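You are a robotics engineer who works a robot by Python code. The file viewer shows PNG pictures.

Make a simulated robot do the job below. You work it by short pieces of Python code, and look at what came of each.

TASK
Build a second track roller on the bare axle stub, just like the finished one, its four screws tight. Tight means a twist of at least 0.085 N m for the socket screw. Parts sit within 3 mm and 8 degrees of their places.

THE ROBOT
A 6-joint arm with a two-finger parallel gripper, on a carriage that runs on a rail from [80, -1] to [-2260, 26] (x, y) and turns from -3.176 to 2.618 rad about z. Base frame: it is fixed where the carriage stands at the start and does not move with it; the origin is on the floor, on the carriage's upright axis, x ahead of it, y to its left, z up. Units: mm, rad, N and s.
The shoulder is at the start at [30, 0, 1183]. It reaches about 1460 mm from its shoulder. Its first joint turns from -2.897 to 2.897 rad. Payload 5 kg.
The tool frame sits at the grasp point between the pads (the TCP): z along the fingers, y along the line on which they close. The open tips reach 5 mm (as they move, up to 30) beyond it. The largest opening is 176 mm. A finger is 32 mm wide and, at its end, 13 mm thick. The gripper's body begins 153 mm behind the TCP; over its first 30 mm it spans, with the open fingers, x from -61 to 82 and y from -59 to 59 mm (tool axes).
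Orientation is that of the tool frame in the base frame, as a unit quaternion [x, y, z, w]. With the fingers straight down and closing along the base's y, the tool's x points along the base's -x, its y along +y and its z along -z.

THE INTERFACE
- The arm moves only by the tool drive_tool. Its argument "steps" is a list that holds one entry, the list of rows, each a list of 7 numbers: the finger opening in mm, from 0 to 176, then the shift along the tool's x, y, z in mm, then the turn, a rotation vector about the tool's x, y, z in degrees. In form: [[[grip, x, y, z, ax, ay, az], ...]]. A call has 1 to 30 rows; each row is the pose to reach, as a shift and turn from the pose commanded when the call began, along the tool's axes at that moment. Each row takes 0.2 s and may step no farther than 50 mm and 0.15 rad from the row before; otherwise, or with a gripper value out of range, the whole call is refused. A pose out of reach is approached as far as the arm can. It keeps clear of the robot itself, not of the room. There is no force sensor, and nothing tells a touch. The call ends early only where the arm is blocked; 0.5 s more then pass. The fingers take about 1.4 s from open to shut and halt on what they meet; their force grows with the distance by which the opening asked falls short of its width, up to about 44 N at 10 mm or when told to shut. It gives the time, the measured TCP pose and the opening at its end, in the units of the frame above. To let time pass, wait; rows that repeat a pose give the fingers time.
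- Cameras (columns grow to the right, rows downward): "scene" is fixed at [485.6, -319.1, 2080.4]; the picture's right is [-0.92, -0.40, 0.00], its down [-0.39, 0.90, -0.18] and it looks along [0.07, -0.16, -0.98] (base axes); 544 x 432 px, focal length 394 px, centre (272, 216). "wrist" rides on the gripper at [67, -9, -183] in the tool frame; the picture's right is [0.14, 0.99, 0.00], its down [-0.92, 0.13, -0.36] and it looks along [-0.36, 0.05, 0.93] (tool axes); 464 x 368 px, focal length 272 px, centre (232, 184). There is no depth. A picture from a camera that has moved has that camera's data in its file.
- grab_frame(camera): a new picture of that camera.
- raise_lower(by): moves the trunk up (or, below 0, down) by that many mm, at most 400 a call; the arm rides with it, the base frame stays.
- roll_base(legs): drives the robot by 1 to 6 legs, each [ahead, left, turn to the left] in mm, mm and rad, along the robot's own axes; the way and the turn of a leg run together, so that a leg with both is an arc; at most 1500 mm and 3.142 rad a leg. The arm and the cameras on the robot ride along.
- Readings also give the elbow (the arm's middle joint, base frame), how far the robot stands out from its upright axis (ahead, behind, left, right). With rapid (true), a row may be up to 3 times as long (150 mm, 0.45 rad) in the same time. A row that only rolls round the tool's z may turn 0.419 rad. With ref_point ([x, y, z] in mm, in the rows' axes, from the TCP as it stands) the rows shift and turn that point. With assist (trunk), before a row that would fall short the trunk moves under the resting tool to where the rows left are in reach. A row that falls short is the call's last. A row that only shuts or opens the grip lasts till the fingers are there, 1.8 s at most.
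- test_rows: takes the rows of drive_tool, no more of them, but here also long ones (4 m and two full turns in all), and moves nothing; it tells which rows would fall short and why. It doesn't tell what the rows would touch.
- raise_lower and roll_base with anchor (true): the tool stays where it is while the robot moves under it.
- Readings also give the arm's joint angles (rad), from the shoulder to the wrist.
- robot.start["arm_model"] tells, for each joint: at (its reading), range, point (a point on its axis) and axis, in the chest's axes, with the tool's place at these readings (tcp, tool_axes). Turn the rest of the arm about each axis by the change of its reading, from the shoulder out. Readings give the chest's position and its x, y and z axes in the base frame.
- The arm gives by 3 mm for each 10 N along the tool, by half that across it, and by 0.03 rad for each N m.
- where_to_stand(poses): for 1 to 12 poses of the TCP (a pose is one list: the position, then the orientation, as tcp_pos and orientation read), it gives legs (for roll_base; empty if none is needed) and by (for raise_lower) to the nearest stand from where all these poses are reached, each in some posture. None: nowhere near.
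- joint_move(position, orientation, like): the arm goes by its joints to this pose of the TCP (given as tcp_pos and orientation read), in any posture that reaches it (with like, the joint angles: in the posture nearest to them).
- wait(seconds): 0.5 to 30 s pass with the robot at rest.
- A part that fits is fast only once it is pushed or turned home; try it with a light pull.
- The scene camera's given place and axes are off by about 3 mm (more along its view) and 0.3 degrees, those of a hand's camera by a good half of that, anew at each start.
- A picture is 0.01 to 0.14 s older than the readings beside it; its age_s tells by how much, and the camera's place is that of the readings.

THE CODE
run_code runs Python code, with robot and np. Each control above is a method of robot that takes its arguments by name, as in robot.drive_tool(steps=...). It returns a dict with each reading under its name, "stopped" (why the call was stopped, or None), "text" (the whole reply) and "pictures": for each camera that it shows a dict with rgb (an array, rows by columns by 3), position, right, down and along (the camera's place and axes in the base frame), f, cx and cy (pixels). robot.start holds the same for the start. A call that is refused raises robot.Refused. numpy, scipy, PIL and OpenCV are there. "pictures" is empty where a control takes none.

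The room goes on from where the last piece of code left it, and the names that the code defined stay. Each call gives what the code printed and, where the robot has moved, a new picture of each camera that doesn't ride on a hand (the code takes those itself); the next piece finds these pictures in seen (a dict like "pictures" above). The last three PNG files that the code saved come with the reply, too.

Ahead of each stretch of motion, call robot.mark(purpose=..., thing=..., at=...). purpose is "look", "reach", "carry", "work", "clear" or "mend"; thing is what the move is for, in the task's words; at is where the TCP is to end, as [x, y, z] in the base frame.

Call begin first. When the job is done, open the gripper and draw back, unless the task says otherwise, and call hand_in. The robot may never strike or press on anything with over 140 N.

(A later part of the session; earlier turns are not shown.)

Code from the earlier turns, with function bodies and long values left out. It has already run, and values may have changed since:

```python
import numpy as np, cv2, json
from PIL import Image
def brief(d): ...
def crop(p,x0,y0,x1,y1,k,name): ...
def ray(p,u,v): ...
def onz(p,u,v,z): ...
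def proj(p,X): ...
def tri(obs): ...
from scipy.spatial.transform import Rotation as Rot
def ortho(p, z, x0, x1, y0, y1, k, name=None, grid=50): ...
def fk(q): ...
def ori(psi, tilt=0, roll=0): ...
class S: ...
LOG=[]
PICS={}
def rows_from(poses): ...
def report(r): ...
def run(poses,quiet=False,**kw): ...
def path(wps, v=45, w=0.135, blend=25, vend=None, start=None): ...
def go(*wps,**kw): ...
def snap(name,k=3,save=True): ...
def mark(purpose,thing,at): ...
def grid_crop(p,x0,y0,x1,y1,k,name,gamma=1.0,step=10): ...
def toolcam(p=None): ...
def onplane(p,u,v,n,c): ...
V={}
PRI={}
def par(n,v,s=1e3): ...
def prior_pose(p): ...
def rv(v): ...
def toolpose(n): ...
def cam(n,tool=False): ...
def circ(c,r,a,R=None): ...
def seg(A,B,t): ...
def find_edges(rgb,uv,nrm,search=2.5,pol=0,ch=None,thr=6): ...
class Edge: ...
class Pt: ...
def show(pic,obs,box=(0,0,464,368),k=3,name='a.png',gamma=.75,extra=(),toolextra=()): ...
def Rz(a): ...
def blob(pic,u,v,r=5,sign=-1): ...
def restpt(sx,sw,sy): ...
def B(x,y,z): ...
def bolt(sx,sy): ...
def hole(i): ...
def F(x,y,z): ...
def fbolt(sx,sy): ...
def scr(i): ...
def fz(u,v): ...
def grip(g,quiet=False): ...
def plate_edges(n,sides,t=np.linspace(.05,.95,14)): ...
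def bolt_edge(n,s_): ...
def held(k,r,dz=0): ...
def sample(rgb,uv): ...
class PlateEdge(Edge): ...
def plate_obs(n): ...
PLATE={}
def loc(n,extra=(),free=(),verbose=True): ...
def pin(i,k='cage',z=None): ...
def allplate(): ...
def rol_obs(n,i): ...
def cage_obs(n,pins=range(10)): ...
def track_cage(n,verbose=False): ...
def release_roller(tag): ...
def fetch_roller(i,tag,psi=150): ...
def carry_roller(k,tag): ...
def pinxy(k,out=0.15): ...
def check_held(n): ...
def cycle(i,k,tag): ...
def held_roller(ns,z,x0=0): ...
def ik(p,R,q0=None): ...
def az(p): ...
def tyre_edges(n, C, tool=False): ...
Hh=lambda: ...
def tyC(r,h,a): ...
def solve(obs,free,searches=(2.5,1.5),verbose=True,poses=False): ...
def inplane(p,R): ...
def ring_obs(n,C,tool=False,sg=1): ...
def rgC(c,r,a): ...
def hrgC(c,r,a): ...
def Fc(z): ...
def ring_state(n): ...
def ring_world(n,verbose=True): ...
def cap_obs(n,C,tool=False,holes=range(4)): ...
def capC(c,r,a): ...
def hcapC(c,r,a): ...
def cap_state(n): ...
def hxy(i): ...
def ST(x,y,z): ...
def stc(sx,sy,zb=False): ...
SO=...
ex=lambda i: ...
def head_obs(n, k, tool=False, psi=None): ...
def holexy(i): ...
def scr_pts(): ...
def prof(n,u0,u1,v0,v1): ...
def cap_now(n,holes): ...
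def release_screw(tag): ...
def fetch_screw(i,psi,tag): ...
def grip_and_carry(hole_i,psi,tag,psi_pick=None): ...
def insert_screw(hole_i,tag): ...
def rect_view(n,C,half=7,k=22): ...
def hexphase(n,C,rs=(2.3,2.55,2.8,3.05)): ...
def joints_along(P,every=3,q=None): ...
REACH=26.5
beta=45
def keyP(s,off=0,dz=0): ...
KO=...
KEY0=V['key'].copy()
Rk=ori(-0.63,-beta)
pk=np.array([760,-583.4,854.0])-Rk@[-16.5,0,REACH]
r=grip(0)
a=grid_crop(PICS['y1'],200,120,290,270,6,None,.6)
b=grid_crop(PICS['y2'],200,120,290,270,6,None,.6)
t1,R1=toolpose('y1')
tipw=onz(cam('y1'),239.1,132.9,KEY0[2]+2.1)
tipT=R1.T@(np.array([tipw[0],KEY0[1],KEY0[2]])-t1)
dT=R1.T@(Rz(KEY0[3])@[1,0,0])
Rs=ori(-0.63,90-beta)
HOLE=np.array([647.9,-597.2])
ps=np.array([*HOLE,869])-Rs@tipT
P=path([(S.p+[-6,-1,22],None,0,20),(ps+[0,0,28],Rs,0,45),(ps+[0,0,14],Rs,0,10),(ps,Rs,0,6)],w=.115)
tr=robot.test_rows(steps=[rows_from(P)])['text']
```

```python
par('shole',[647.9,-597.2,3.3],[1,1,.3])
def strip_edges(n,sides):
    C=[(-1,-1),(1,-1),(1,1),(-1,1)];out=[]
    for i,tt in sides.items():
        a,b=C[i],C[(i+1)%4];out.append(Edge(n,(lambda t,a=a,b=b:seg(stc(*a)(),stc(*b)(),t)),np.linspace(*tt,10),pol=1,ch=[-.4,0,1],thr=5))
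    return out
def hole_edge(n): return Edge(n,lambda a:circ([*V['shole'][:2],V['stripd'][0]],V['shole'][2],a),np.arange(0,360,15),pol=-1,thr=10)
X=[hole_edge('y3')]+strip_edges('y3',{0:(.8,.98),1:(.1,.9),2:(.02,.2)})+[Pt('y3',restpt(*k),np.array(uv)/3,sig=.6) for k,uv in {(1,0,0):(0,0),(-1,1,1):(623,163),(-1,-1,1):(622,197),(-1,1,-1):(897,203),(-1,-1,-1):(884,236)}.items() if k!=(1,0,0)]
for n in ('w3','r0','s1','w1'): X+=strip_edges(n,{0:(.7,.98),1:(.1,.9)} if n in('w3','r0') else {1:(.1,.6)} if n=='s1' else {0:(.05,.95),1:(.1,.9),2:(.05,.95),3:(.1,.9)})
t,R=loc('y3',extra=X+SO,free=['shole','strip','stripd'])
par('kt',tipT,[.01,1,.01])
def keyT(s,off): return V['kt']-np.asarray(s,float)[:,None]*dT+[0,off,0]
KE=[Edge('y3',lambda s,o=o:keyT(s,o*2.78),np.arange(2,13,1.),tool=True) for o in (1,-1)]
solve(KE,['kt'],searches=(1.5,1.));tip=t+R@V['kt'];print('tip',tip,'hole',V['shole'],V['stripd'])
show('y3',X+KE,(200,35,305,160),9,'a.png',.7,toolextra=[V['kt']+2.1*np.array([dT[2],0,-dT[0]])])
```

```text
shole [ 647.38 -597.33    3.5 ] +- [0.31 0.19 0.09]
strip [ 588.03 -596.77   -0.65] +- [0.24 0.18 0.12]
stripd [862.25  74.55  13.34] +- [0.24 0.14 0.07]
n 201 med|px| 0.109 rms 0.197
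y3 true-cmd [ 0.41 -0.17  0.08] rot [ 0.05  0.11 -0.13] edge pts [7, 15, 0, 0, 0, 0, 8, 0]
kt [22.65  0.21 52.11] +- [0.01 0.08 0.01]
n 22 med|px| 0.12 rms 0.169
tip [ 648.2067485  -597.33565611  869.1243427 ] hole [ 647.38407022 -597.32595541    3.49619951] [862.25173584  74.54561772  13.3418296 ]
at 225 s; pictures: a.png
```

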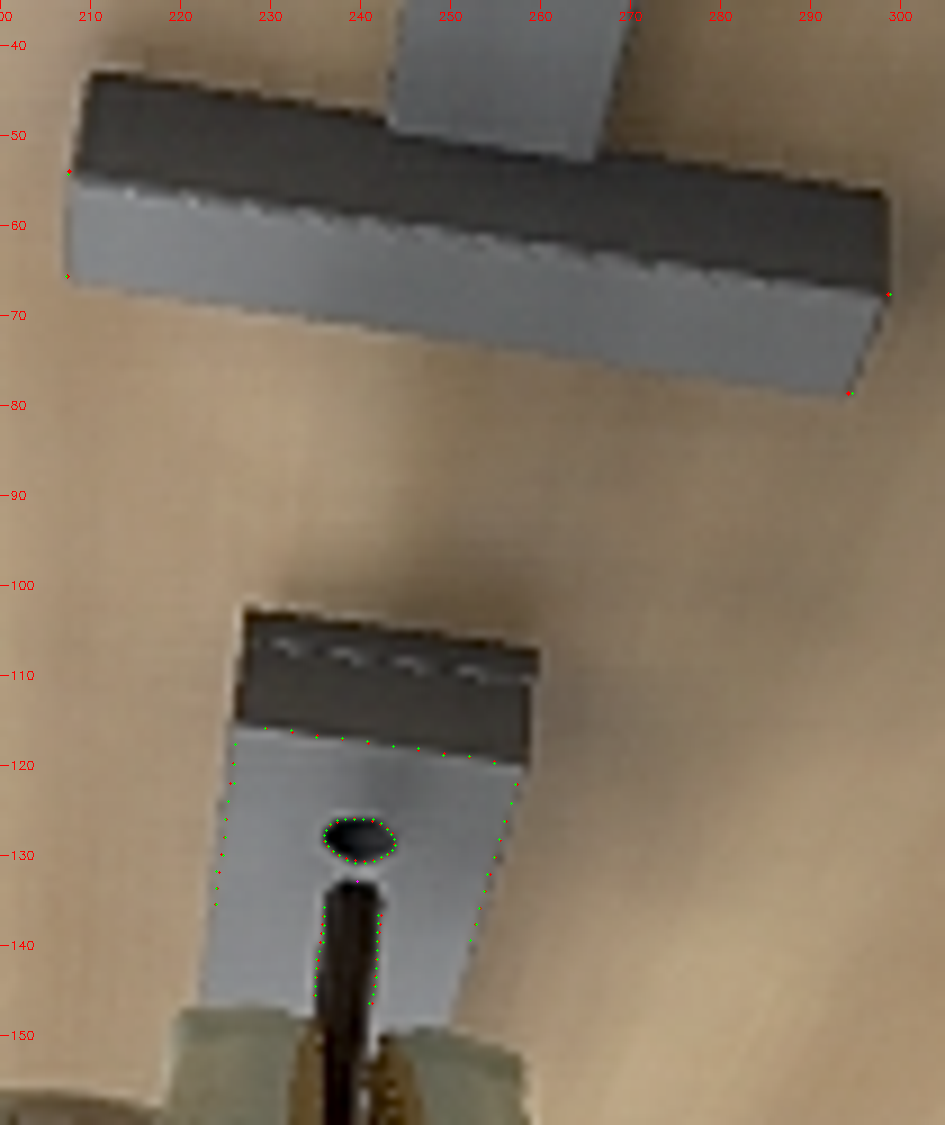

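```python
p=S.p+[-0.7,0,0]
go((p+[0,0,-4],None,None,2),(p+[0,0,-10.5],None,None,1.8))
snap('y4',save=False)
def loc_strip(n):
    X=strip_edges(n,{0:(.85,.98),1:(.1,.9),2:(.02,.15)})
    c=cam(n)
    X+=[Edge(n,(lambda t,a=a,b=b:seg(restpt(*a)(),restpt(*b)(),t)),np.linspace(.1,.9,12),thr=5) for a,b in (((-1,-1,1),(-1,-1,-1)),((-1,-1,1),(-1,1,1)),((-1,-1,-1),(-1,1,-1)))]
    t,R=loc(n,extra=X);return t,R,X
t,R,X=loc_strip('y4');print('tip',t+R@V['kt'],'hole',V['shole'])
show('y4',X,(200,35,305,170),8,'a.png',.7,toolextra=[V['kt']+2.1*np.array([dT[2],0,-dT[0]])])
```

```text
t 227.0 cmd [ 668.  -597.3  911.4] meas-cmd [ 0.5  0.5 -1.4] fk-cmd [ 0.7  0.1 -0.6] rot [ 0.1   0.18 -0.03] grip 6.3 q [0.602, 1.253, 0.0, 0.843, -0.408, 1.726, 2.632] trunk [-150.0, 200.0] 
n 94 med|px| 0.176 rms 0.37
y4 true-cmd [ 1.04  0.26 -1.32] rot [ 0.17  0.11 -0.05] edge pts [8, 15, 0, 0, 0, 0, 7, 0]
tip [ 648.13716876 -596.82763604  857.22151443] hole [ 647.38407022 -597.32595541    3.49619951]
at 227 s; pictures: scene, a.png
```

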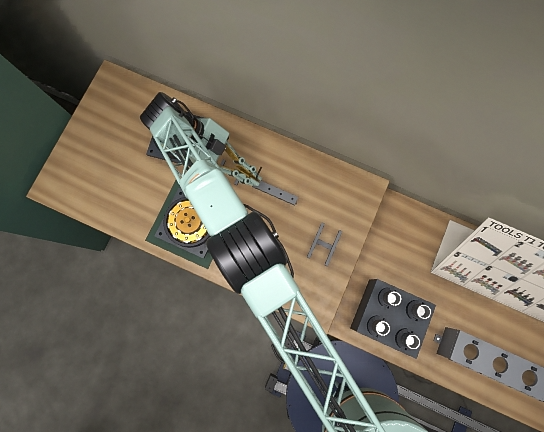

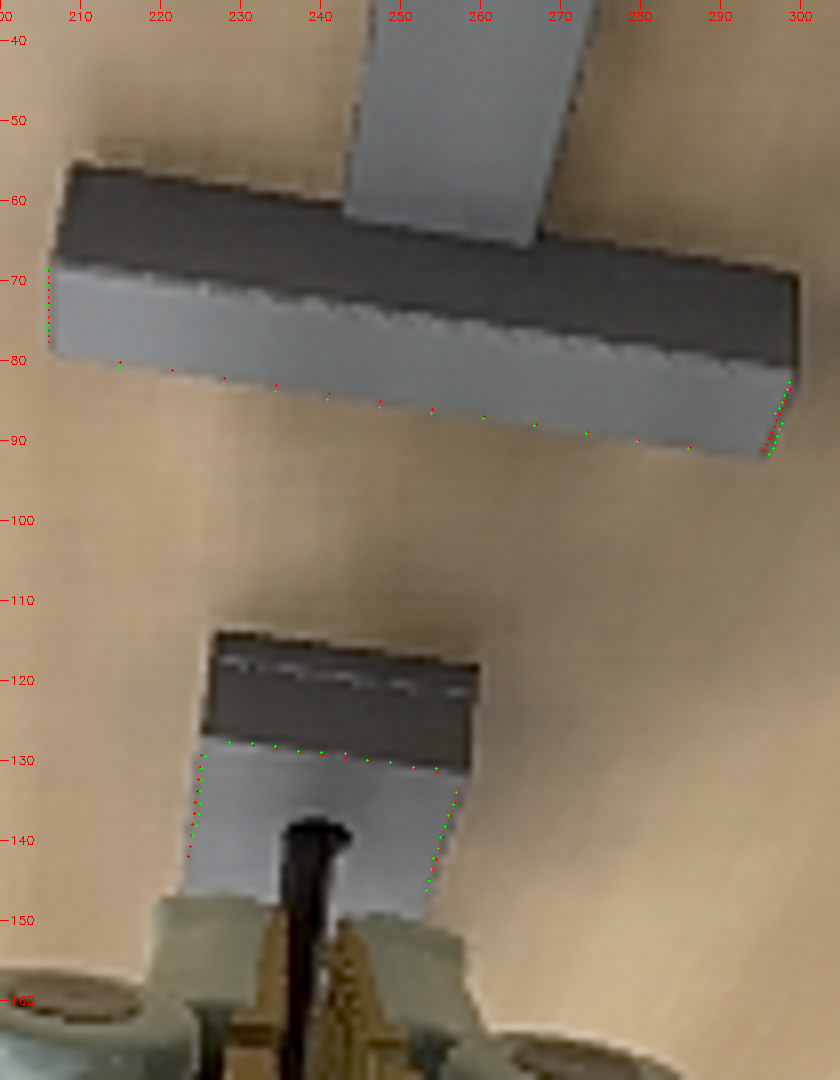

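```python
p=S.p+[-0.3,-0.3,-4.8]
go((p,None,None,2))
snap('y5',save=False)
mark('clear','hex key',p+[25,0,0])
run([(p,S.R,9),(p,S.R,13),(p,S.R,18),(p,S.R,24),(p,S.R,32),(p,S.R,32)])
snap('y6',save=False)
a=grid_crop(PICS['y5'],185,110,305,270,6,None,.6);b=grid_crop(PICS['y6'],185,110,305,270,6,None,.6)
Image.fromarray(np.hstack([a,b])).save('a.png')
```

```text
t 228.1 cmd [ 667.7 -597.6  906.6] meas-cmd [-0.8 -1.8 -0.6] fk-cmd [-0.2 -0.9 -0.1] rot [ 0.1   0.18 -0.03] grip 6.3 q [0.604, 1.258, 0.0, 0.841, -0.408, 1.724, 2.632] trunk [-150.0, 200.0] 
t 229.6 cmd [ 667.7 -597.6  906.6] meas-cmd [-0.8 -1.8 -0.5] fk-cmd [-0.2 -0.9 -0.1] rot [ 0.1   0.18 -0.03] grip 32.5 q [0.604, 1.258, 0.0, 0.841, -0.408, 1.724, 2.632] trunk [-150.0, 200.0]
at 230 s; pictures: scene, a.png
```

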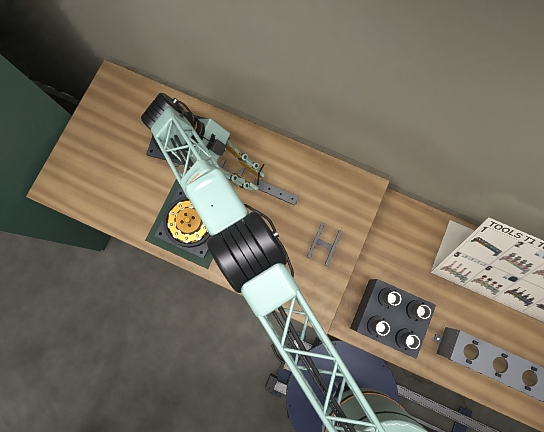

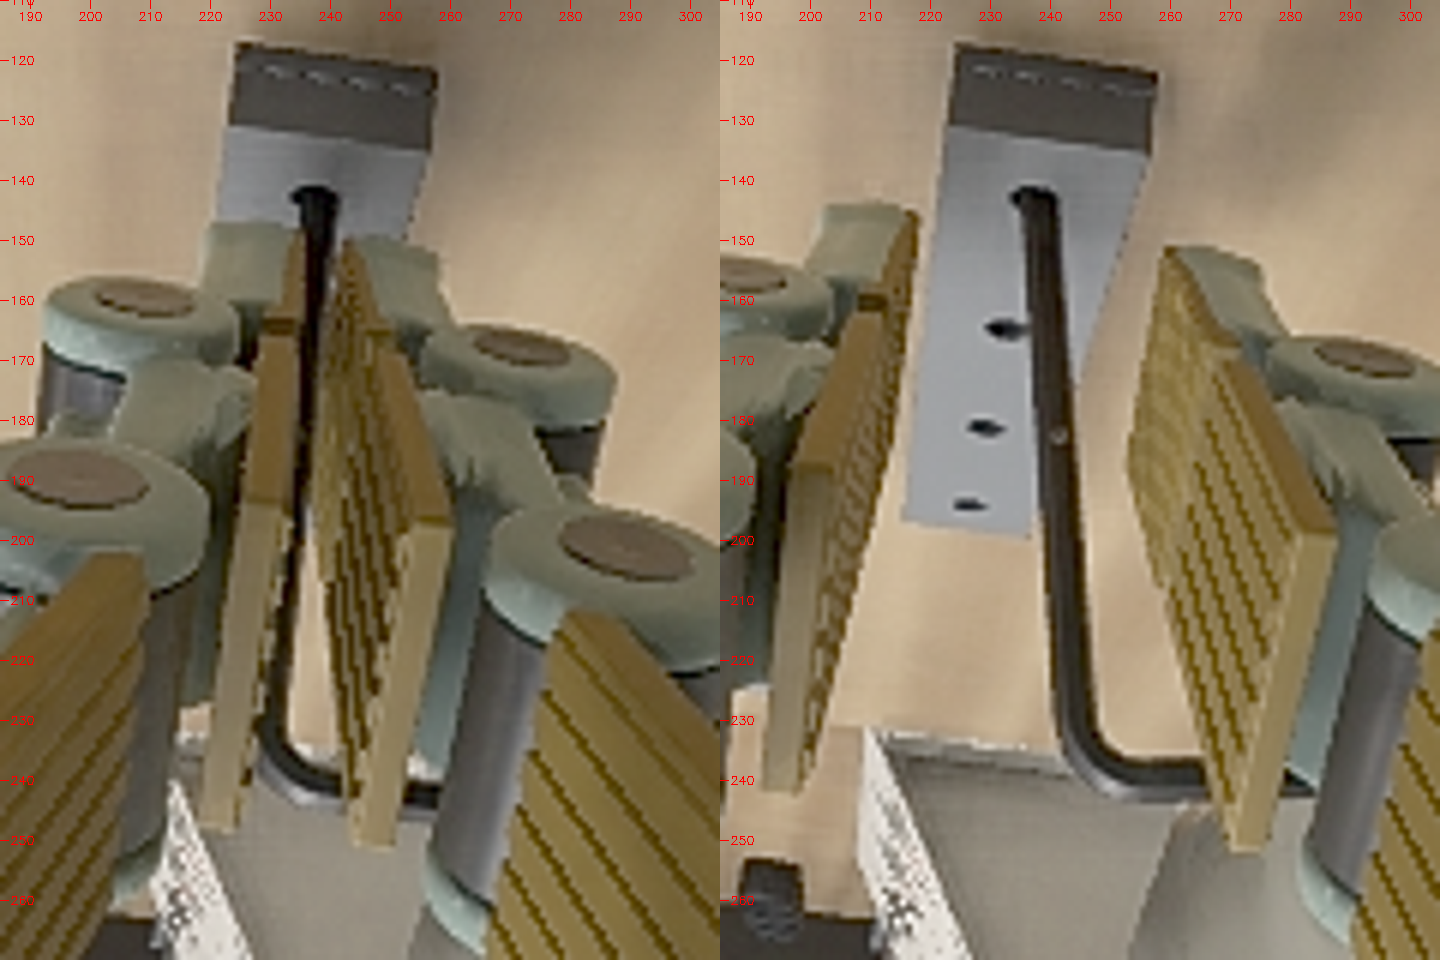

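```python
t,R,X=loc_strip('y6')
KL=92.3;KB=8.;KS=33.
def key_line(s):
    # key frame: origin at the tip, z up the long arm, short arm along +x
    s=np.asarray(s,float);a=np.clip((s-(KL-KB))/KB,0,np.pi/2);rest=np.clip(s-(KL-KB)-KB*np.pi/2,0,None)
    return np.stack([KB*(1-np.cos(a))+rest,0*s,np.minimum(s,KL-KB)+KB*np.sin(a)],-1),np.stack([np.sin(a),0*s,np.cos(a)],-1)
def key_R(v): return rv([v[3],v[4],0])@Rz(v[5])
def key_sil(n,k,side,tool=False,w=2.75,Rf=key_R):
    def f(s):
        P,T=key_line(s);Rm=Rf(V[k]);P=V[k][:3]+P@Rm.T;T=T@Rm.T;o=cam(n,tool)['position'];N=np.cross(T,P-o);N/=np.linalg.norm(N,axis=1)[:,None]
        return P+side*w*N
    return f
par('ks',[647.4,-596.6,852.6,8,0,-90.6],[.4,.4,.8,5,5,10])
KS6=[Edge('y6',key_sil('y6','ks',sd),np.r_[np.arange(14,84,2.5),np.arange(86,106,2)],pol=sd,thr=8) for sd in (1,-1)]
for e in KS6:e.pol=0
solve(KS6,['ks'],searches=(2.5,1.5))
a=show('y6',KS6,(185,110,305,270),6,None,.6)
Rm=key_R(V['ks']);ax=Rm[:,2];top=V['ks'][:3]+ax*KL;print('axis',ax,'top',top)
Rg=ori(89.4,-8)
pg=top+ax*(26+16)
mark('reach','hex key',top-ax*2)
p=S.p.copy()
P=path([(p+[26,0,2],None,32,14),(p+[40,-3,80],ori(25,30),30,40),(pg+[10,0,18],Rg,26,35),(pg+ax*10,Rg,24,10),(pg,Rg,24,6)],w=.125)
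print([(np.round(p+R@[0,0,28])).tolist() for p,R,g in P])
tr=robot.test_rows(steps=[rows_from(P)])['text'];print(len(P),tr);assert 'every row' in tr
Image.fromarray(a).save('a.png')
```

```text
n 96 med|px| 0.131 rms 0.326
y6 true-cmd [ 0.59 -0.73 -0.99] rot [ 0.15  0.13 -0.05] edge pts [8, 15, 0, 0, 0, 0, 7, 0]
ks [ 647.36 -596.61  852.64    8.81   -0.82  -93.34] +- [0.4  0.14 0.49 0.26 1.55 6.01]
n 76 med|px| 0.133 rms 0.203
axis [-0.01429382 -0.15315931  0.98809813] top [ 646.04295575 -610.74521075  943.84315268]
[[653.0, -597.0, 887.0], [664.0, -597.0, 888.0], [675.0, -598.0, 896.0], [680.0, -601.0, 912.0], [685.0, -603.0, 930.0], [690.0, -605.0, 947.0], [693.0, -607.0, 960.0], [691.0, -608.0, 963.0], [687.0, -609.0, 964.0], [684.0, -610.0, 965.0], [680.0, -611.0, 966.0], [677.0, -612.0, 968.0], [673.0, -612.0, 969.0], [669.0, -613.0, 970.0], [665.0, -613.0, 972.0], [661.0, -613.0, 973.0], [656.0, -613.0, 974.0], [650.0, -614.0, 971.0], [646.0, -614.0, 965.0], [645.0, -614.0, 960.0], [645.0, -613.0, 958.0]]
21 every row is in reach
at 230 s; pictures: scene, a.png
```

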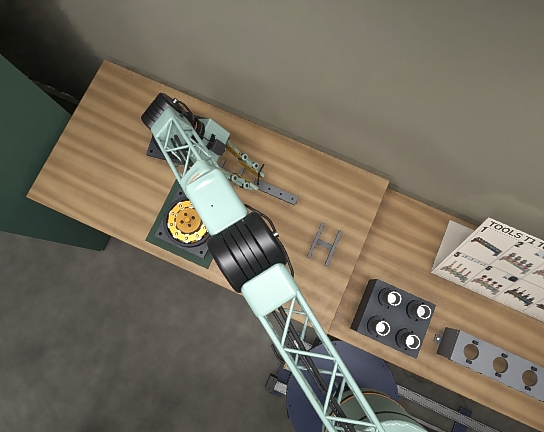

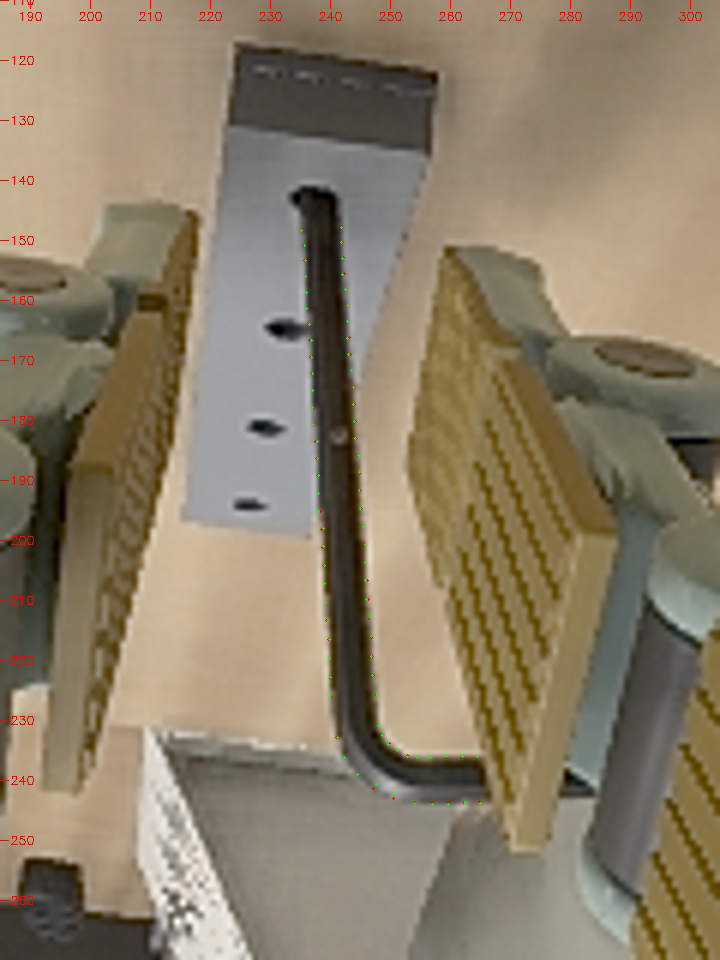

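```python
run(P);snap('y7')
grid_crop(PICS['y7'],185,110,295,225,9,'a.png',.6)
```

```text
t 234.1 cmd [ 645.4 -617.2  985.3] meas-cmd [-0.  -0.7 -0.3] fk-cmd [-0.4  0.3 -0.7] rot [ 0.11  0.04 -0.05] grip 24.7 q [0.824, 0.843, 0.0, 1.424, 0.117, 0.981, 0.689] trunk [-150.0, 200.0]
at 234 s; pictures: scene, y7.png, a.png
```

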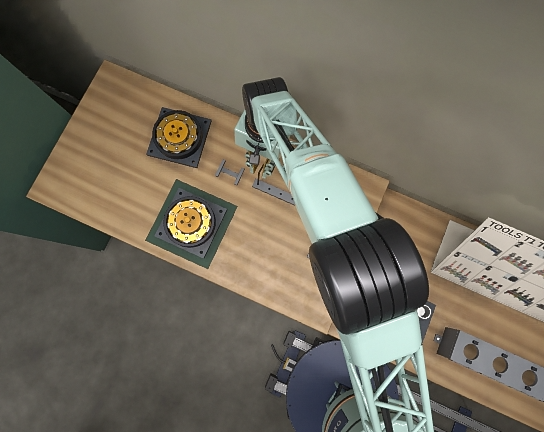

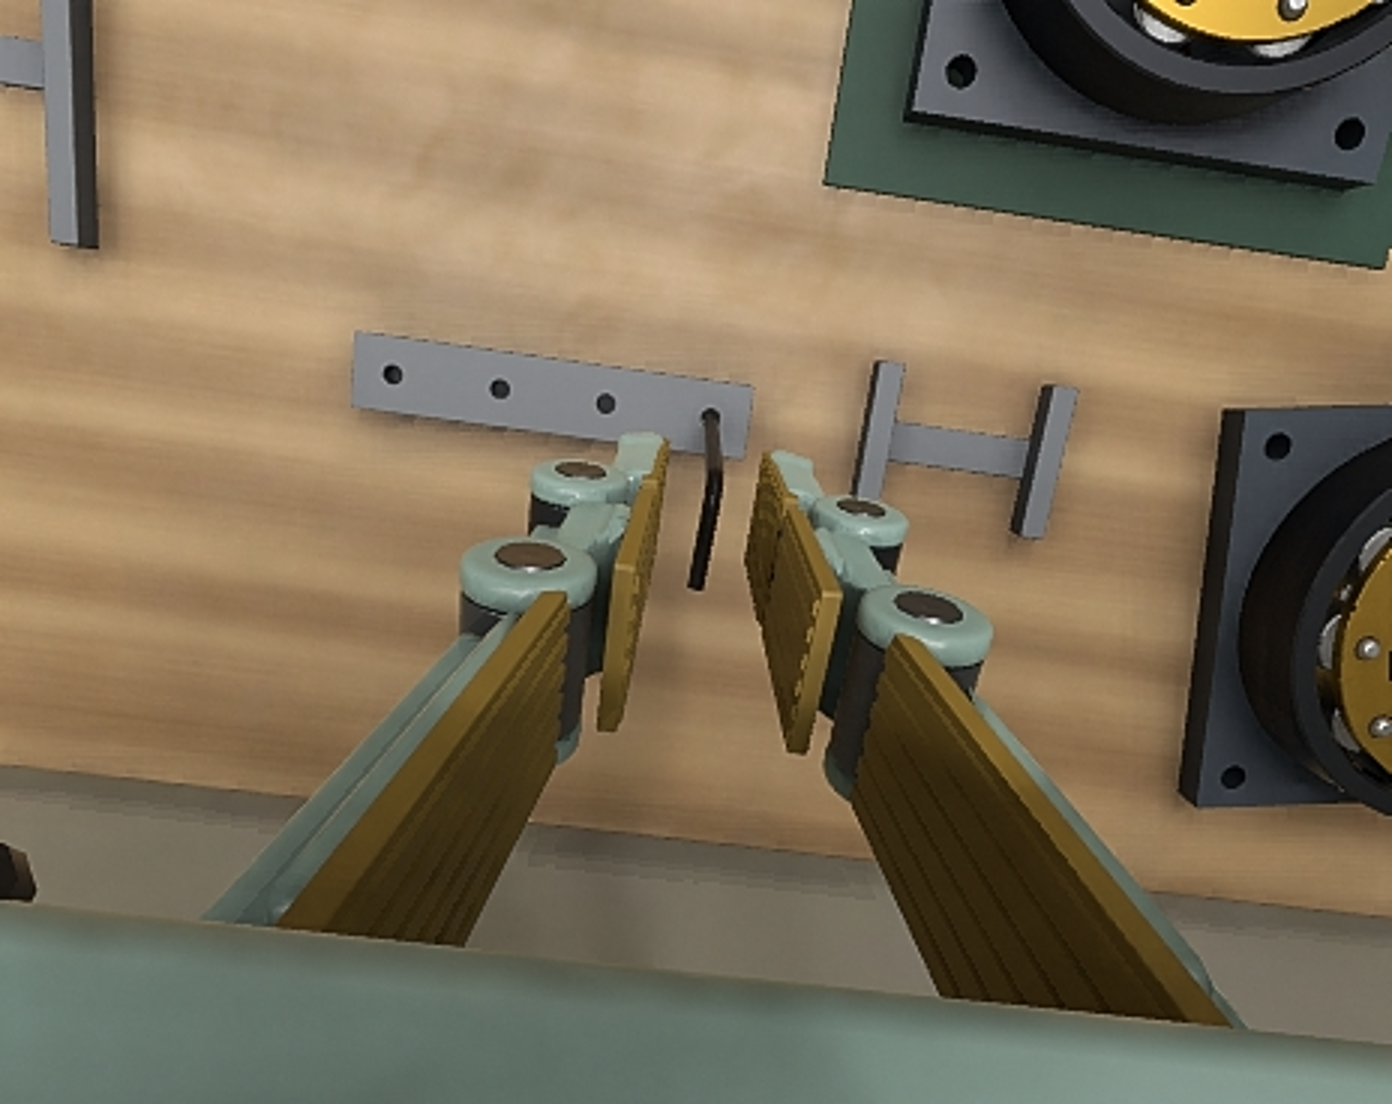

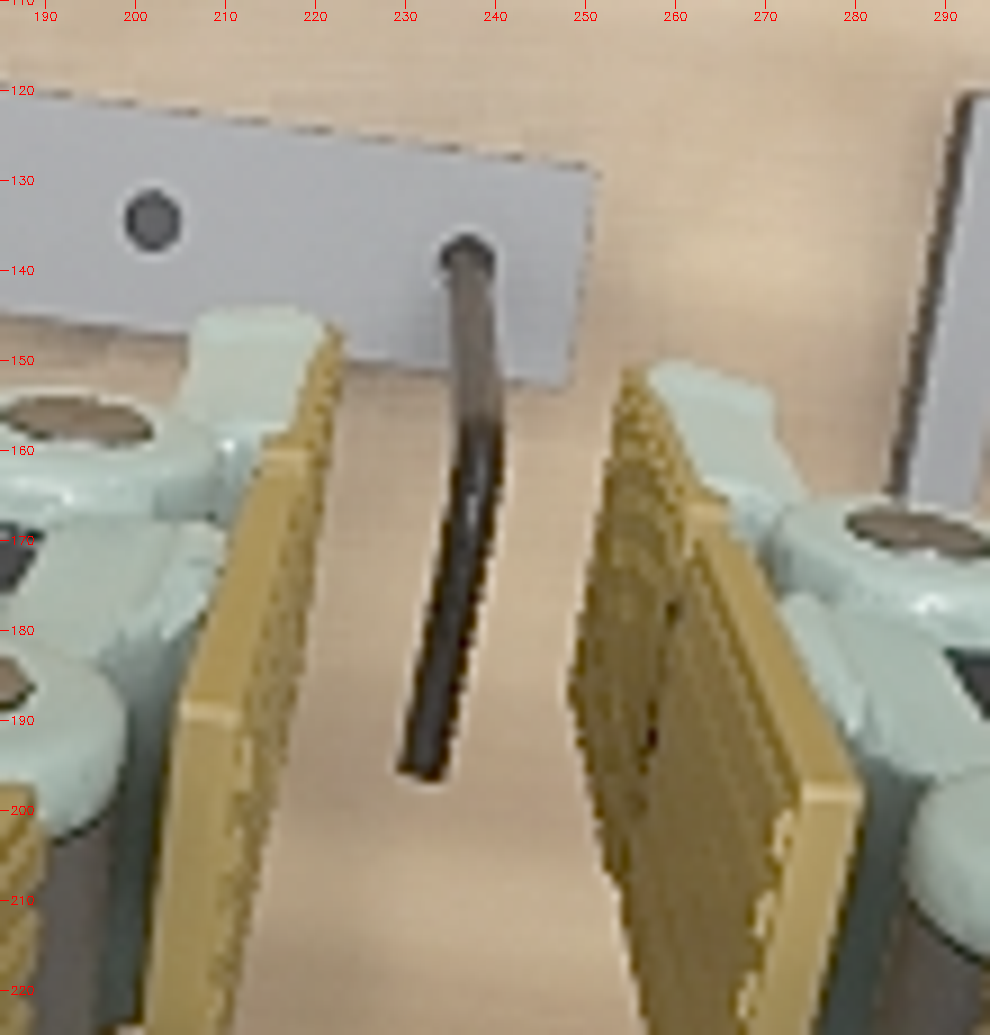

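```python
def loc_top(n):
    X=strip_edges(n,{0:(.05,.6),1:(.1,.9),2:(.05,.95),3:(.1,.9)})
    for j in (1,2,3): X.append(Edge(n,(lambda a,j=j:circ(ST(V['shp'][0]*(1.5-j),V['shp'][1],V['stripd'][0]),3.5,a)),np.arange(0,360,30),pol=-1,thr=10))
    return X
par('shp',[39.8,0],[1,1])
X7=loc_top('y7')
t,R=loc('y7',extra=X7,free=['shp'])
KS7=[Edge('y7',key_sil('y7','ks',sd),np.r_[np.arange(24,84,5),np.arange(88,120,2)],thr=8) for sd in (1,-1)]
KP=[Pt('y7',lambda:V['ks'][:3]+key_R(V['ks'])@np.array([V['kS'][0],0,KL+2.0]),(231.7,196.3),sig=.4)]
par('kS',[33],.7)
solve(KS6+KS7+KP,['ks','kS'],searches=(2.5,1.5))
Rm=key_R(V['ks']);ax=Rm[:,2];top=V['ks'][:3]+ax*KL;print('axis',ax,'top',top,'short',Rm[:,0])
print('in tool: tip',R.T@(V['ks'][:3]-t),'top',R.T@(top-t))
show('y7',KS7+KP+X7,(110,100,295,225),7,'a.png',.6)
```

```text
shp [40.01  0.26] +- [0.12 0.15]
n 144 med|px| 0.122 rms 0.177
y7 true-cmd [ 0.4  -0.33  0.01] rot [ 0.05 -0.01 -0.14] edge pts [30, 15, 2, 15, 0, 0, 6, 0]
ks [ 648.27 -596.56  853.1     8.65    0.13  -93.28] +- [0.2  0.11 0.1  0.11 0.17 0.39]
kS [32.66] +- [0.36]
n 134 med|px| 0.163 rms 0.258
axis [ 0.00223593 -0.15041944  0.98861974] top [ 648.4735311  -610.44466702  944.3480612 ] short [-0.05739169 -0.987012   -0.15004502]
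in tool: tip [  2.25818271   2.11804223 133.88653427] top [ 1.28866627  2.52712814 41.59253291]
at 234 s; pictures: a.png
```

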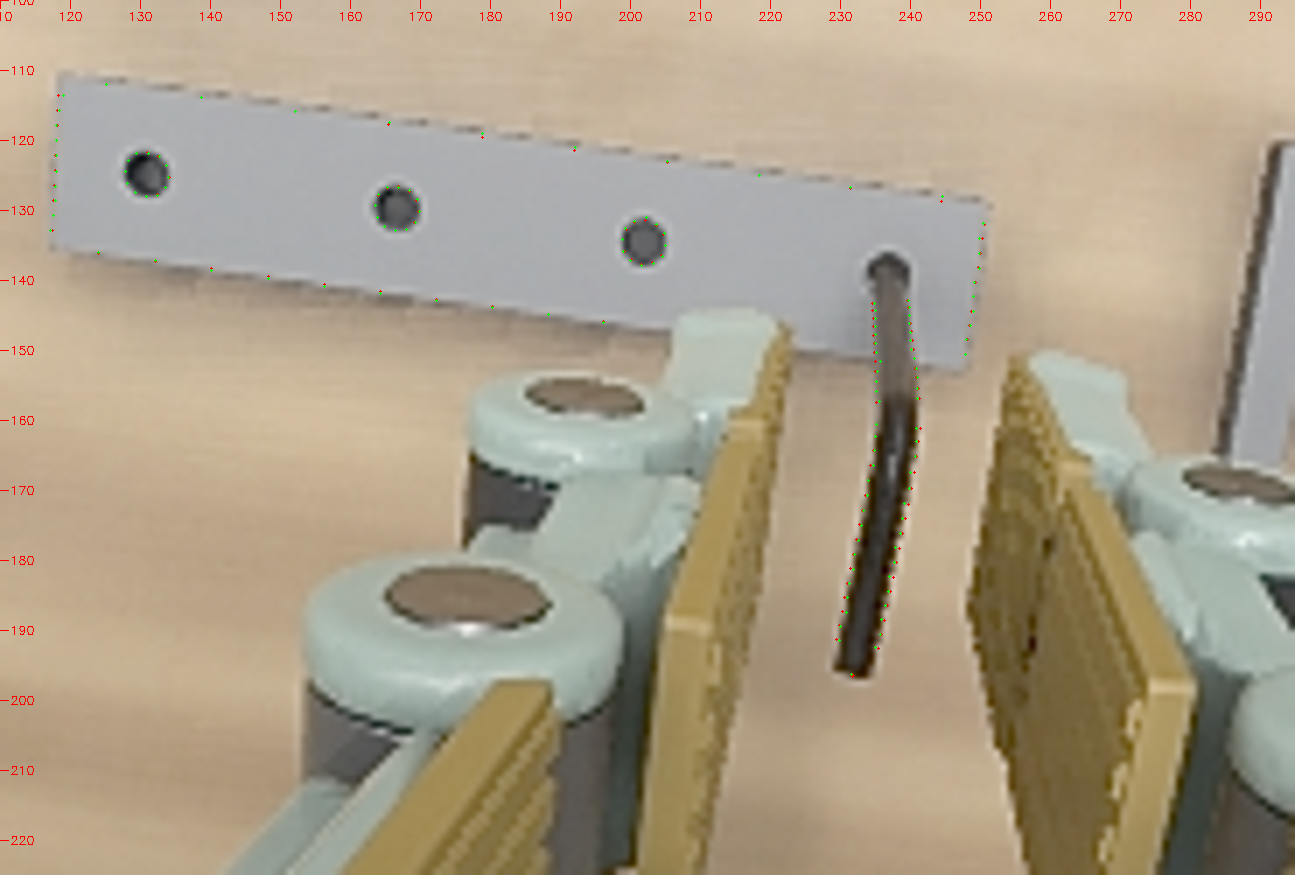

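```python
KSTAND=V['ks'].copy()
zt=-ax;xt=-Rm[:,0];Rg=np.stack([xt,np.cross(zt,xt),zt],1);pg=top+ax*2
go((pg+ax*30,Rg,22,6),(pg+ax*8,Rg,18,9),(pg,Rg,16,5))
snap('y8',save=False)
X8=loc_top('y8');t,R=loc('y8',extra=X8)
print('in tool: tip',R.T@(V['ks'][:3]-t),'top',R.T@(top-t))
show('y8',X8,(185,110,295,225),9,'a.png',.6,extra=[key_sil('y8','ks',sd)(np.arange(10,122,3.)) for sd in (1,-1)])
```

```text
t 235.9 cmd [ 648.5 -610.7  946.3] meas-cmd [ 0.7 -0.5  0.8] fk-cmd [-0.  -0.9  1.8] rot [ 0.2   0.19 -0.04] grip 16.6 q [0.819, 0.881, 0.0, 1.431, 0.126, 0.948, 0.731] trunk [-150.0, 200.0] 
n 120 med|px| 0.163 rms 0.279
y8 true-cmd [-0.04 -0.14  0.2 ] rot [ 0.12  0.14 -0.01] edge pts [26, 15, 0, 0, 0, 0, 4, 0]
in tool: tip [-0.07535924  0.27142917 94.52030812] top [0.10174751 0.04323415 2.22076013]
at 236 s; pictures: scene, a.png
```

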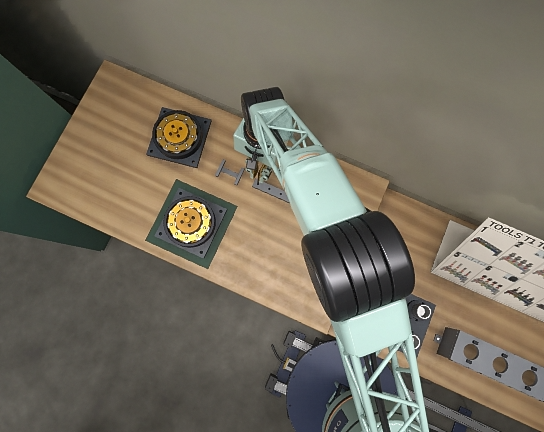

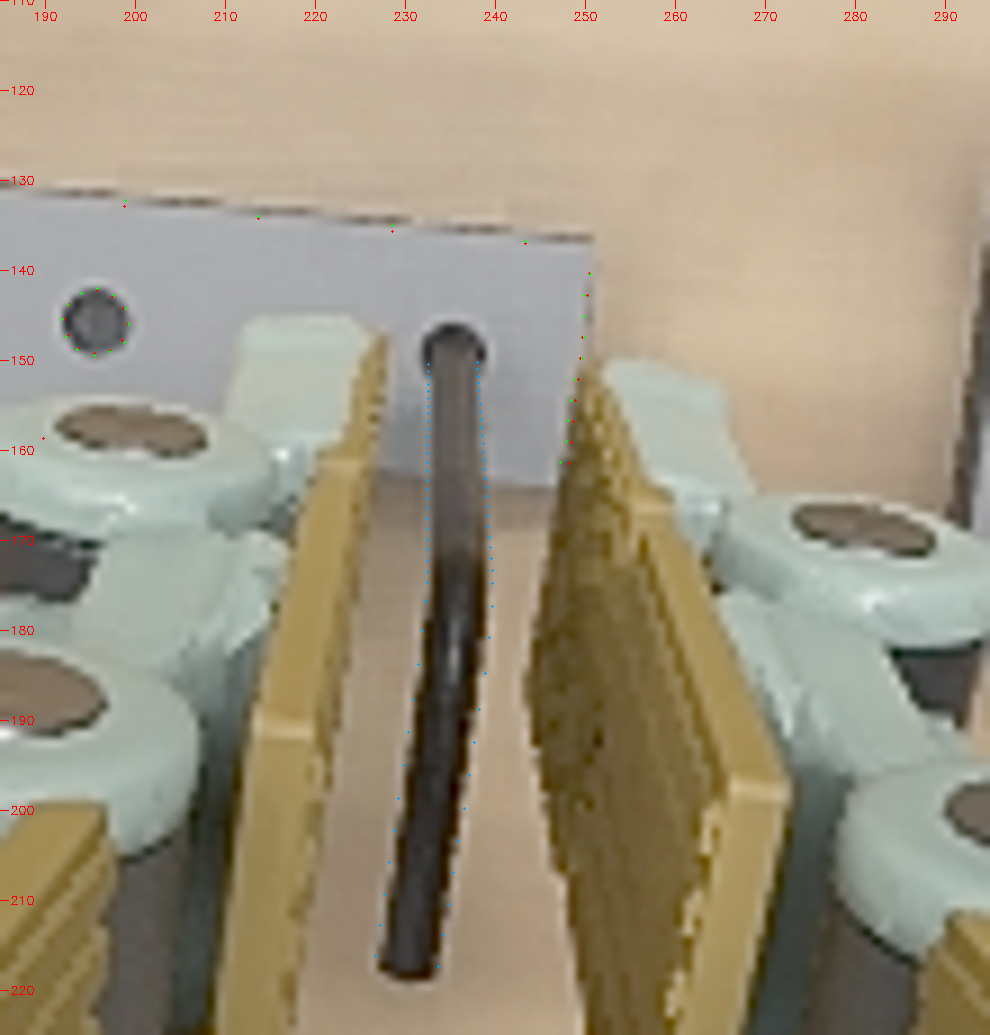

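```python
r=grip(0);snap('y9',save=False)
assert 3<r['grip_width']<7.5
mark('carry','hex key',[*hxy(3)[:2],1009])
go((pg+ax*20,None,None,5))
snap('y10',save=False)
a=grid_crop(PICS['y9'],212,130,262,225,10,None,.6);b=grid_crop(PICS['y10'],212,130,262,225,10,None,.6)
Image.fromarray(np.hstack([a,b])).save('a.png')
x,y=hxy(3)[:2]
P=path([(S.p+[8,12,62],ori(120,-3),0,30),([x-8,y-10,1034],ori(269.4),0,45),([x,y,1029],None,0,10),([x,y,1017],None,0,6)],w=.14)
print(len(P),np.round([(p+R@[0,0,94.5]) for p,R,g in P[::3]]))
run(P);snap('y11',save=False);t,R=loc('y11')
grid_crop(PICS['y11'],200,105,280,175,14,'b.png',.7)
```

```text
t 236.7 cmd [ 648.5 -610.7  946.3] meas-cmd [ 0.8 -0.6  0.3] fk-cmd [ 0.1 -1.1 -0. ] rot [ 0.19  0.03 -0.13] grip 4.5 q [0.819, 0.883, 0.0, 1.431, 0.126, 0.946, 0.731] trunk [-150.0, 200.0] 
t 238.2 cmd [ 648.5 -613.8  966.1] meas-cmd [ 0.3  0.2 -0.2] fk-cmd [ 0.8 -0.7  0.9] rot [ 0.2   0.03 -0.05] grip 4.5 q [0.82, 0.866, 0.0, 1.417, 0.122, 0.976, 0.733] trunk [-150.0, 200.0] 
28 [[ 649. -599.  877.]
 [ 652. -598.  919.]
 [ 668. -579.  934.]
 [ 690. -551.  935.]
 [ 712. -524.  936.]
 [ 735. -496.  937.]
 [ 758. -468.  938.]
 [ 781. -439.  939.]
 [ 801. -414.  935.]
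 [ 803. -412.  922.]]
t 244.2 cmd [ 802.8 -411.7 1017. ] meas-cmd [-0.1 -0.2  0.7] fk-cmd [-0.7  0.4  0.3] rot [-0.08  0.08 -0.05] grip 4.5 q [0.489, 0.771, 0.0, 1.496, -0.002, 0.874, -2.049] trunk [-150.0, 200.0] 
n 73 med|px| 0.128 rms 0.233
y11 true-cmd [0.12 0.18 0.13] rot [-0.1  -0.01  0.02] edge pts [17, 10, 19, 15, 0, 0, 12, 0]
at 244 s; pictures: scene, a.png, b.png
```

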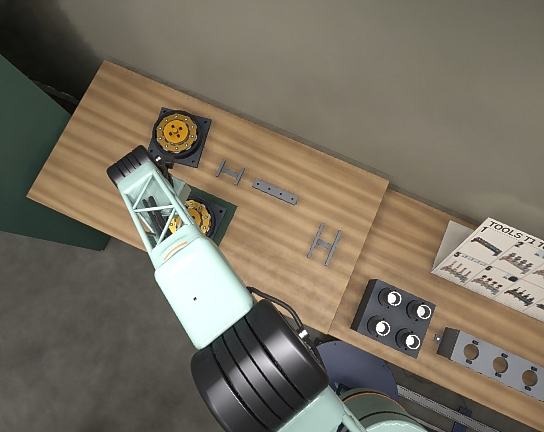

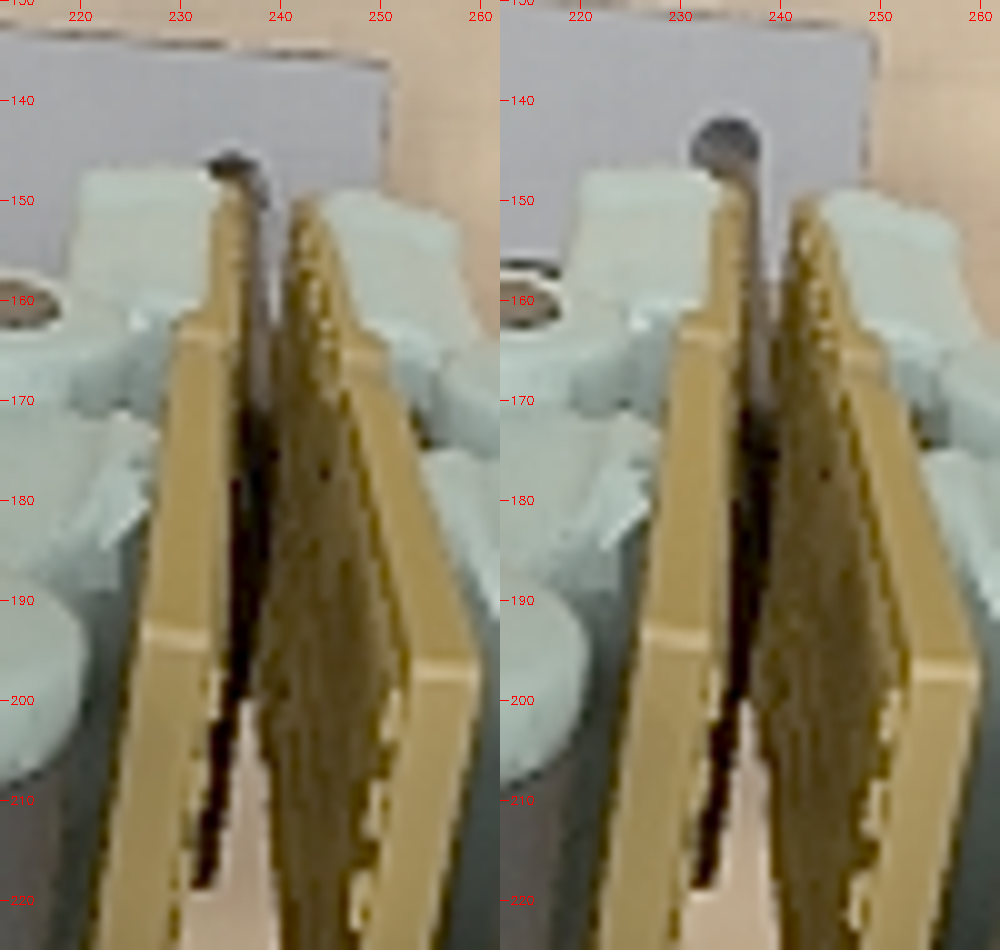

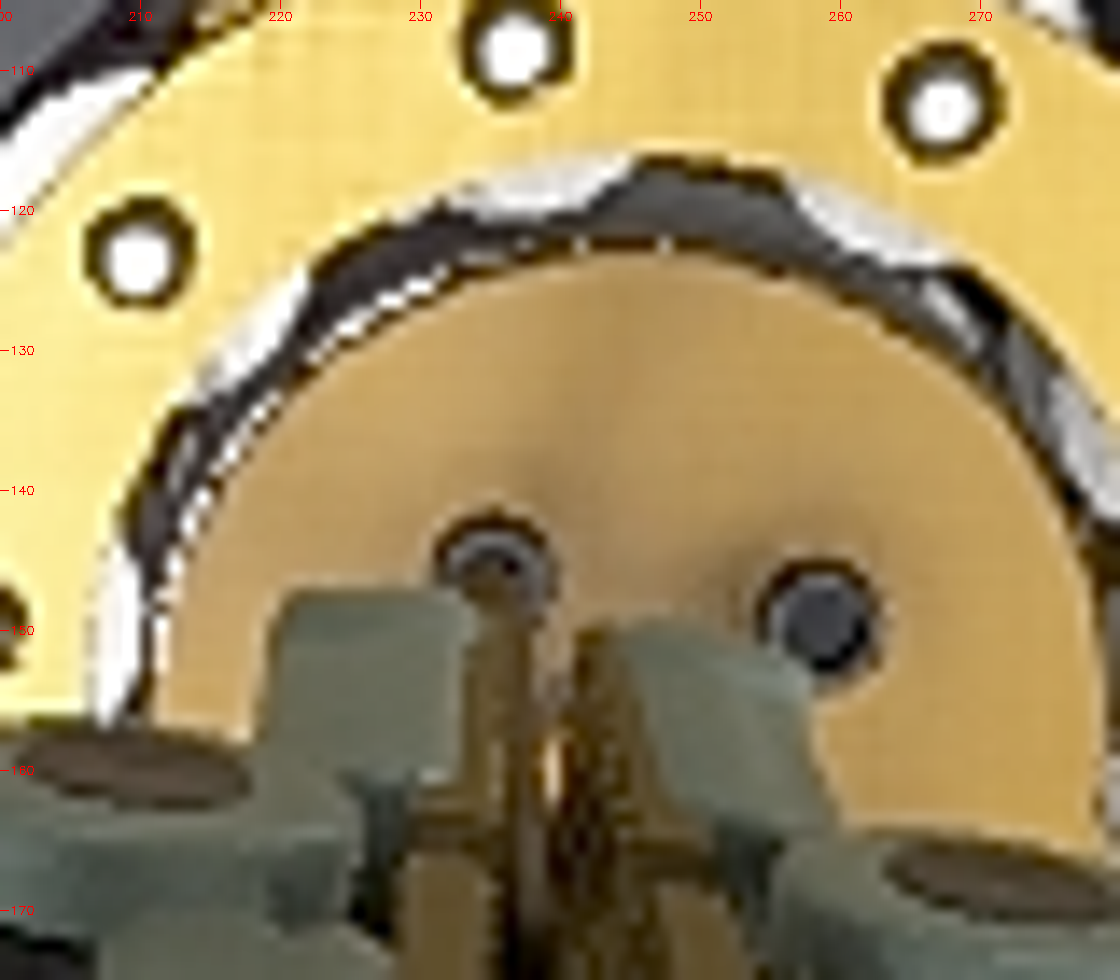

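```python
tc=cam('y10',True)
print('near end',proj(tc,np.array([2.6,.2,94.5])),'right edge',proj(tc,np.array([[0,2.7,z] for z in (90,70,50,30)])).round(2))
par('kT',[0,.2,94.5],[.5,1,.01]);par('kTy',[0],.01)
KE=[Edge('y10',lambda z:np.stack([0*z+V['kT'][0]+.7,0*z+V['kT'][1]+2.5,z],-1),np.arange(55,90,3.),tool=True,thr=5)]
solve(KE,['kT'],searches=(1.2,1.));
for n in ('y10','y11'):
    a=PICS[n]['rgb'][140:150,234:237].astype(float).mean(1);print(n,[(140+i,int(r[0]),int(r[2])) for i,r in enumerate(a)])
HP={3:['s1d','s2d','s3c','s3d','s3r'],0:['s2c','s2d','s3c','s3d','s3r'],1:['s3c','s3d','s3r'],2:['y11']}
def head_outline(n,k):
    def f(a):
        o=cam(n)['position'];C=V[k][:3];d=o[:2]-C[:2];a0=np.degrees(np.arctan2(d[1],d[0]))
        P=circ(C,V['hr'][0],a);near=np.cos(np.radians(a-a0))>0;P[:,2]-=np.where(near,5.7,.5);return P
    return f
par('hr',[5.0],.2);O=[]
for i,N in HP.items():
    par('hd%d'%i,[*hxy(i)[:2],918],[1,1,2])
    O+=[Edge(n,head_outline(n,'hd%d'%i),np.arange(3,360,15),pol=-1,ch=[1,.5,-.5],thr=12) for n in N]
O.append(Edge('y11',head_outline('y11','hd3'),np.arange(200,340,15),pol=-1,ch=[1,.5,-.5],thr=12))
solve(O,['hr']+['hd%d'%i for i in range(4)],searches=(1.5,1.))
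print([(V['hd%d'%i][:2]-hxy(i)[:2]).round(2) for i in range(4)])
print('tip',t+R@V['kT'])
```

```text
near end [235.53812496 145.57093754] right edge [[237.63 149.37]
 [238.   154.42]
 [238.44 160.26]
 [238.94 167.06]]
kT [ 0.    0.26 94.5 ] +- [0.5  0.16 0.01]
n 12 med|px| 0.089 rms 0.095
y10 [(140, 136, 142), (141, 125, 130), (142, 35, 38), (143, 35, 36), (144, 42, 40), (145, 53, 44), (146, 62, 45), (147, 58, 33), (148, 86, 50), (149, 117, 72)]
y11 [(140, 148, 70), (141, 98, 40), (142, 22, 0), (143, 77, 68), (144, 29, 24), (145, 26, 13), (146, 45, 20), (147, 42, 11), (148, 51, 20), (149, 67, 34)]
hr [4.85] +- [0.02]
hd0 [ 803.06 -386.25  919.71] +- [0.05 0.04 0.29]
hd1 [ 777.72 -386.07  919.04] +- [0.2  0.15 1.24]
hd2 [ 777.31 -411.17  917.82] +- [0.27 0.4  1.71]
hd3 [ 802.78 -411.65  919.54] +- [0.04 0.05 0.21]
n 341 med|px| 0.107 rms 0.201
[array([-0.06,  0.04]), array([ 0.04, -0.06]), array([-0.1 ,  0.26]), array([-0.06,  0.07])]
tip [ 802.70229775 -411.69343568  922.62857997]
at 244 s; pictures: none, as the robot has not moved
```

```python
ring_world('g7');NR=V['nr'].copy()
def nrC(c,r,a): return NR[:3]+(circ(c,r,a)@Rz(NR[5]).T)
class Masked(Edge):
    def measure(s,search=2.5):
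        Edge.measure(s,search);u,v=s.obs.T
        s.ok&=(v<144)|((np.abs(u-236)>45+0.55*(v-150))&(v<290))
def loc2(n):
    O=ring_obs(n,nrC)
    for o in O: o.__class__=Masked
    PLATE[n]=plate_obs(n);cam(n);PRI['d_'+n]=(np.zeros(6),np.array([.7,.7,1.5,.1,.1,.15]))
    solve(PLATE[n]+O,[],searches=(3,1.3),poses=True,verbose=False)
    t,R=toolpose(n);c=PICS[n]['cmd'];tip=t+R@V['kT'];rot=Rot.from_matrix(R@c[1].T).as_rotvec(degrees=True)
    print(n,'true-cmd',(t-c[0]).round(2),'rot',rot.round(2),'tip',tip.round(2),'grip',PICS[n]['read']['grip_width'],'pts',sum(int(o.ok.sum()) for o in PLATE[n]),sum(int(o.ok.sum()) for o in O))
    return t,R,tip,rot
loc2('y11')
x,y=hxy(3)[:2]
mark('work','first socket screw',[x,y,1008])
go(([x,y,1014],None,None,2),([x,y,1008],None,None,1.5))
snap('z0',save=False);loc2('z0')
grid_crop(PICS['z0'],200,105,280,175,10,'a.png',.7)
```

```text
n 101 med|px| 0.042 rms 0.1
g7 true-cmd [-0.69 -0.01 -1.35] rot [-0.01 -0.06  0.16] edge pts [5, 0, 12, 9, 29, 15, 17, 14]
nr [ 789.41 -398.73  901.58   -0.09    0.02   -0.12] +- [0.04 0.04 0.15 0.17 0.17 0.05]
n 242 med|px| 0.133 rms 0.252
pz [903.86] +- [0.26]
cg [ 789.41 -398.41   -0.08] +- [0.08 0.09 0.07]
n 119 med|px| 0.151 rms 0.244
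y11 true-cmd [-0.03  0.61  0.12] rot [-0.19 -0.05  0.03] tip [ 802.62 -411.43  922.62] grip 4.5 pts 72 123
t 245.6 cmd [ 802.8 -411.7 1008. ] meas-cmd [0.6 0.9 1.9] fk-cmd [ 0.5 -0.6  2.8] rot [-0.08  0.08 -0.05] grip 4.5 q [0.489, 0.778, 0.0, 1.497, -0.003, 0.864, -2.046] trunk [-150.0, 200.0] 
z0 true-cmd [-0.02  1.19  1.08] rot [-0.21 -0.    0.01] tip [ 802.56 -410.88  914.58] grip 4.5 pts 87 123
at 246 s; pictures: scene, a.png
```

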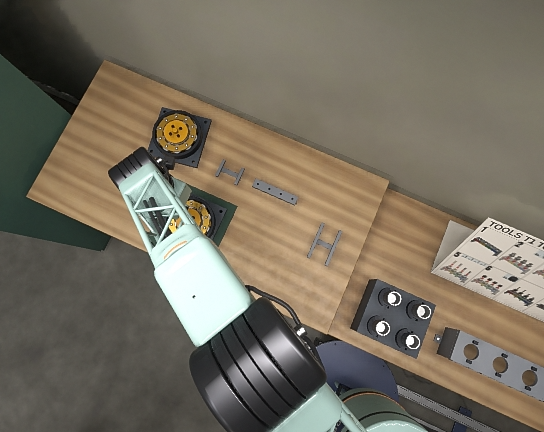

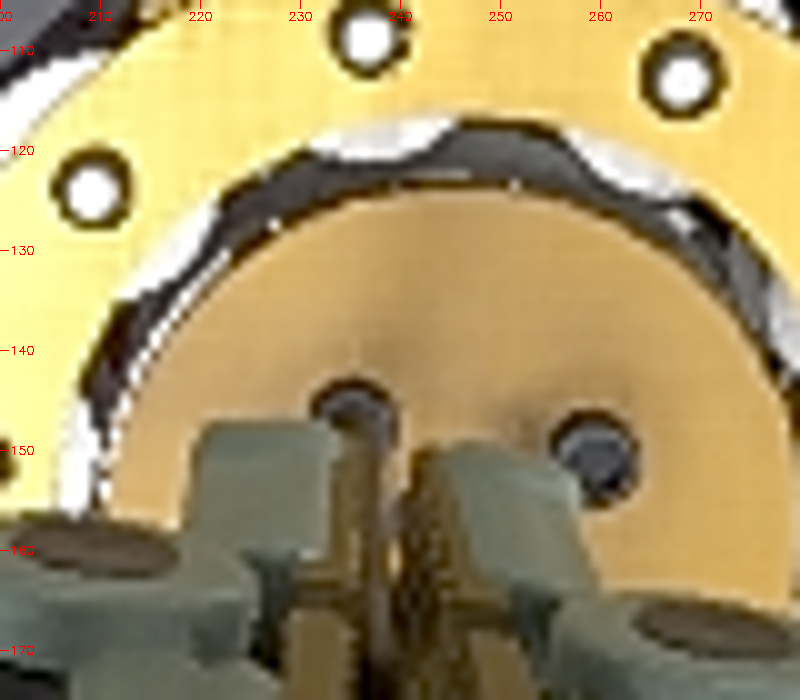

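```python
S.psi=269.4
def roll_to(psi,z=None,xy=None,step=22.,quiet=False,ease=True):
    d=S.psi-psi;n=max(1,int(np.ceil(abs(d)/step+(0.8 if ease else 0))))
    w=np.ones(n)
    if ease and n>2: w[0]=w[-1]=.6
    f=np.cumsum(w)/w.sum();p1=S.p.copy()
    if z is not None:p1[2]=z
    if xy is not None:p1[:2]=xy
    dl=S.R.T@(p1-S.p)
    rows=[[0.,*[float(v) for v in dl*k],0.,0.,float(d*k)] for k in f]
    r=robot.drive_tool(steps=[rows])
    S.p=p1;S.R=ori(psi);S.psi=psi;S.last=r;LOG.append((S.p.copy(),S.R.copy(),0,{k:v for k,v in r.items() if k!='pictures'}))
    if r['stopped']: print(r['text']);report(r);raise RuntimeError('stopped: '+str(r['stopped']))
    if not quiet: report(r)
    return r
roll_to(149.4,z=1007.3)
snap('z1',save=False);loc2('z1')
grid_crop(PICS['z1'],200,105,280,175,10,'a.png',.7)
```

```text
t 247.5 cmd [ 802.8 -411.7 1007.3] meas-cmd [0.6 0.  2.1] fk-cmd [ 1.  -0.   1.2] rot [-0.33  0.09  0.11] grip 4.5 q [0.487, 0.782, 0.0, 1.494, -0.007, 0.867, 0.049] trunk [-150.0, 200.0] 
z1 true-cmd [0.63 0.1  1.31] rot [-0.26  0.13  0.87] tip [ 803.37 -411.81  914.1 ] grip 4.5 pts 118 161
at 248 s; pictures: scene, a.png
```

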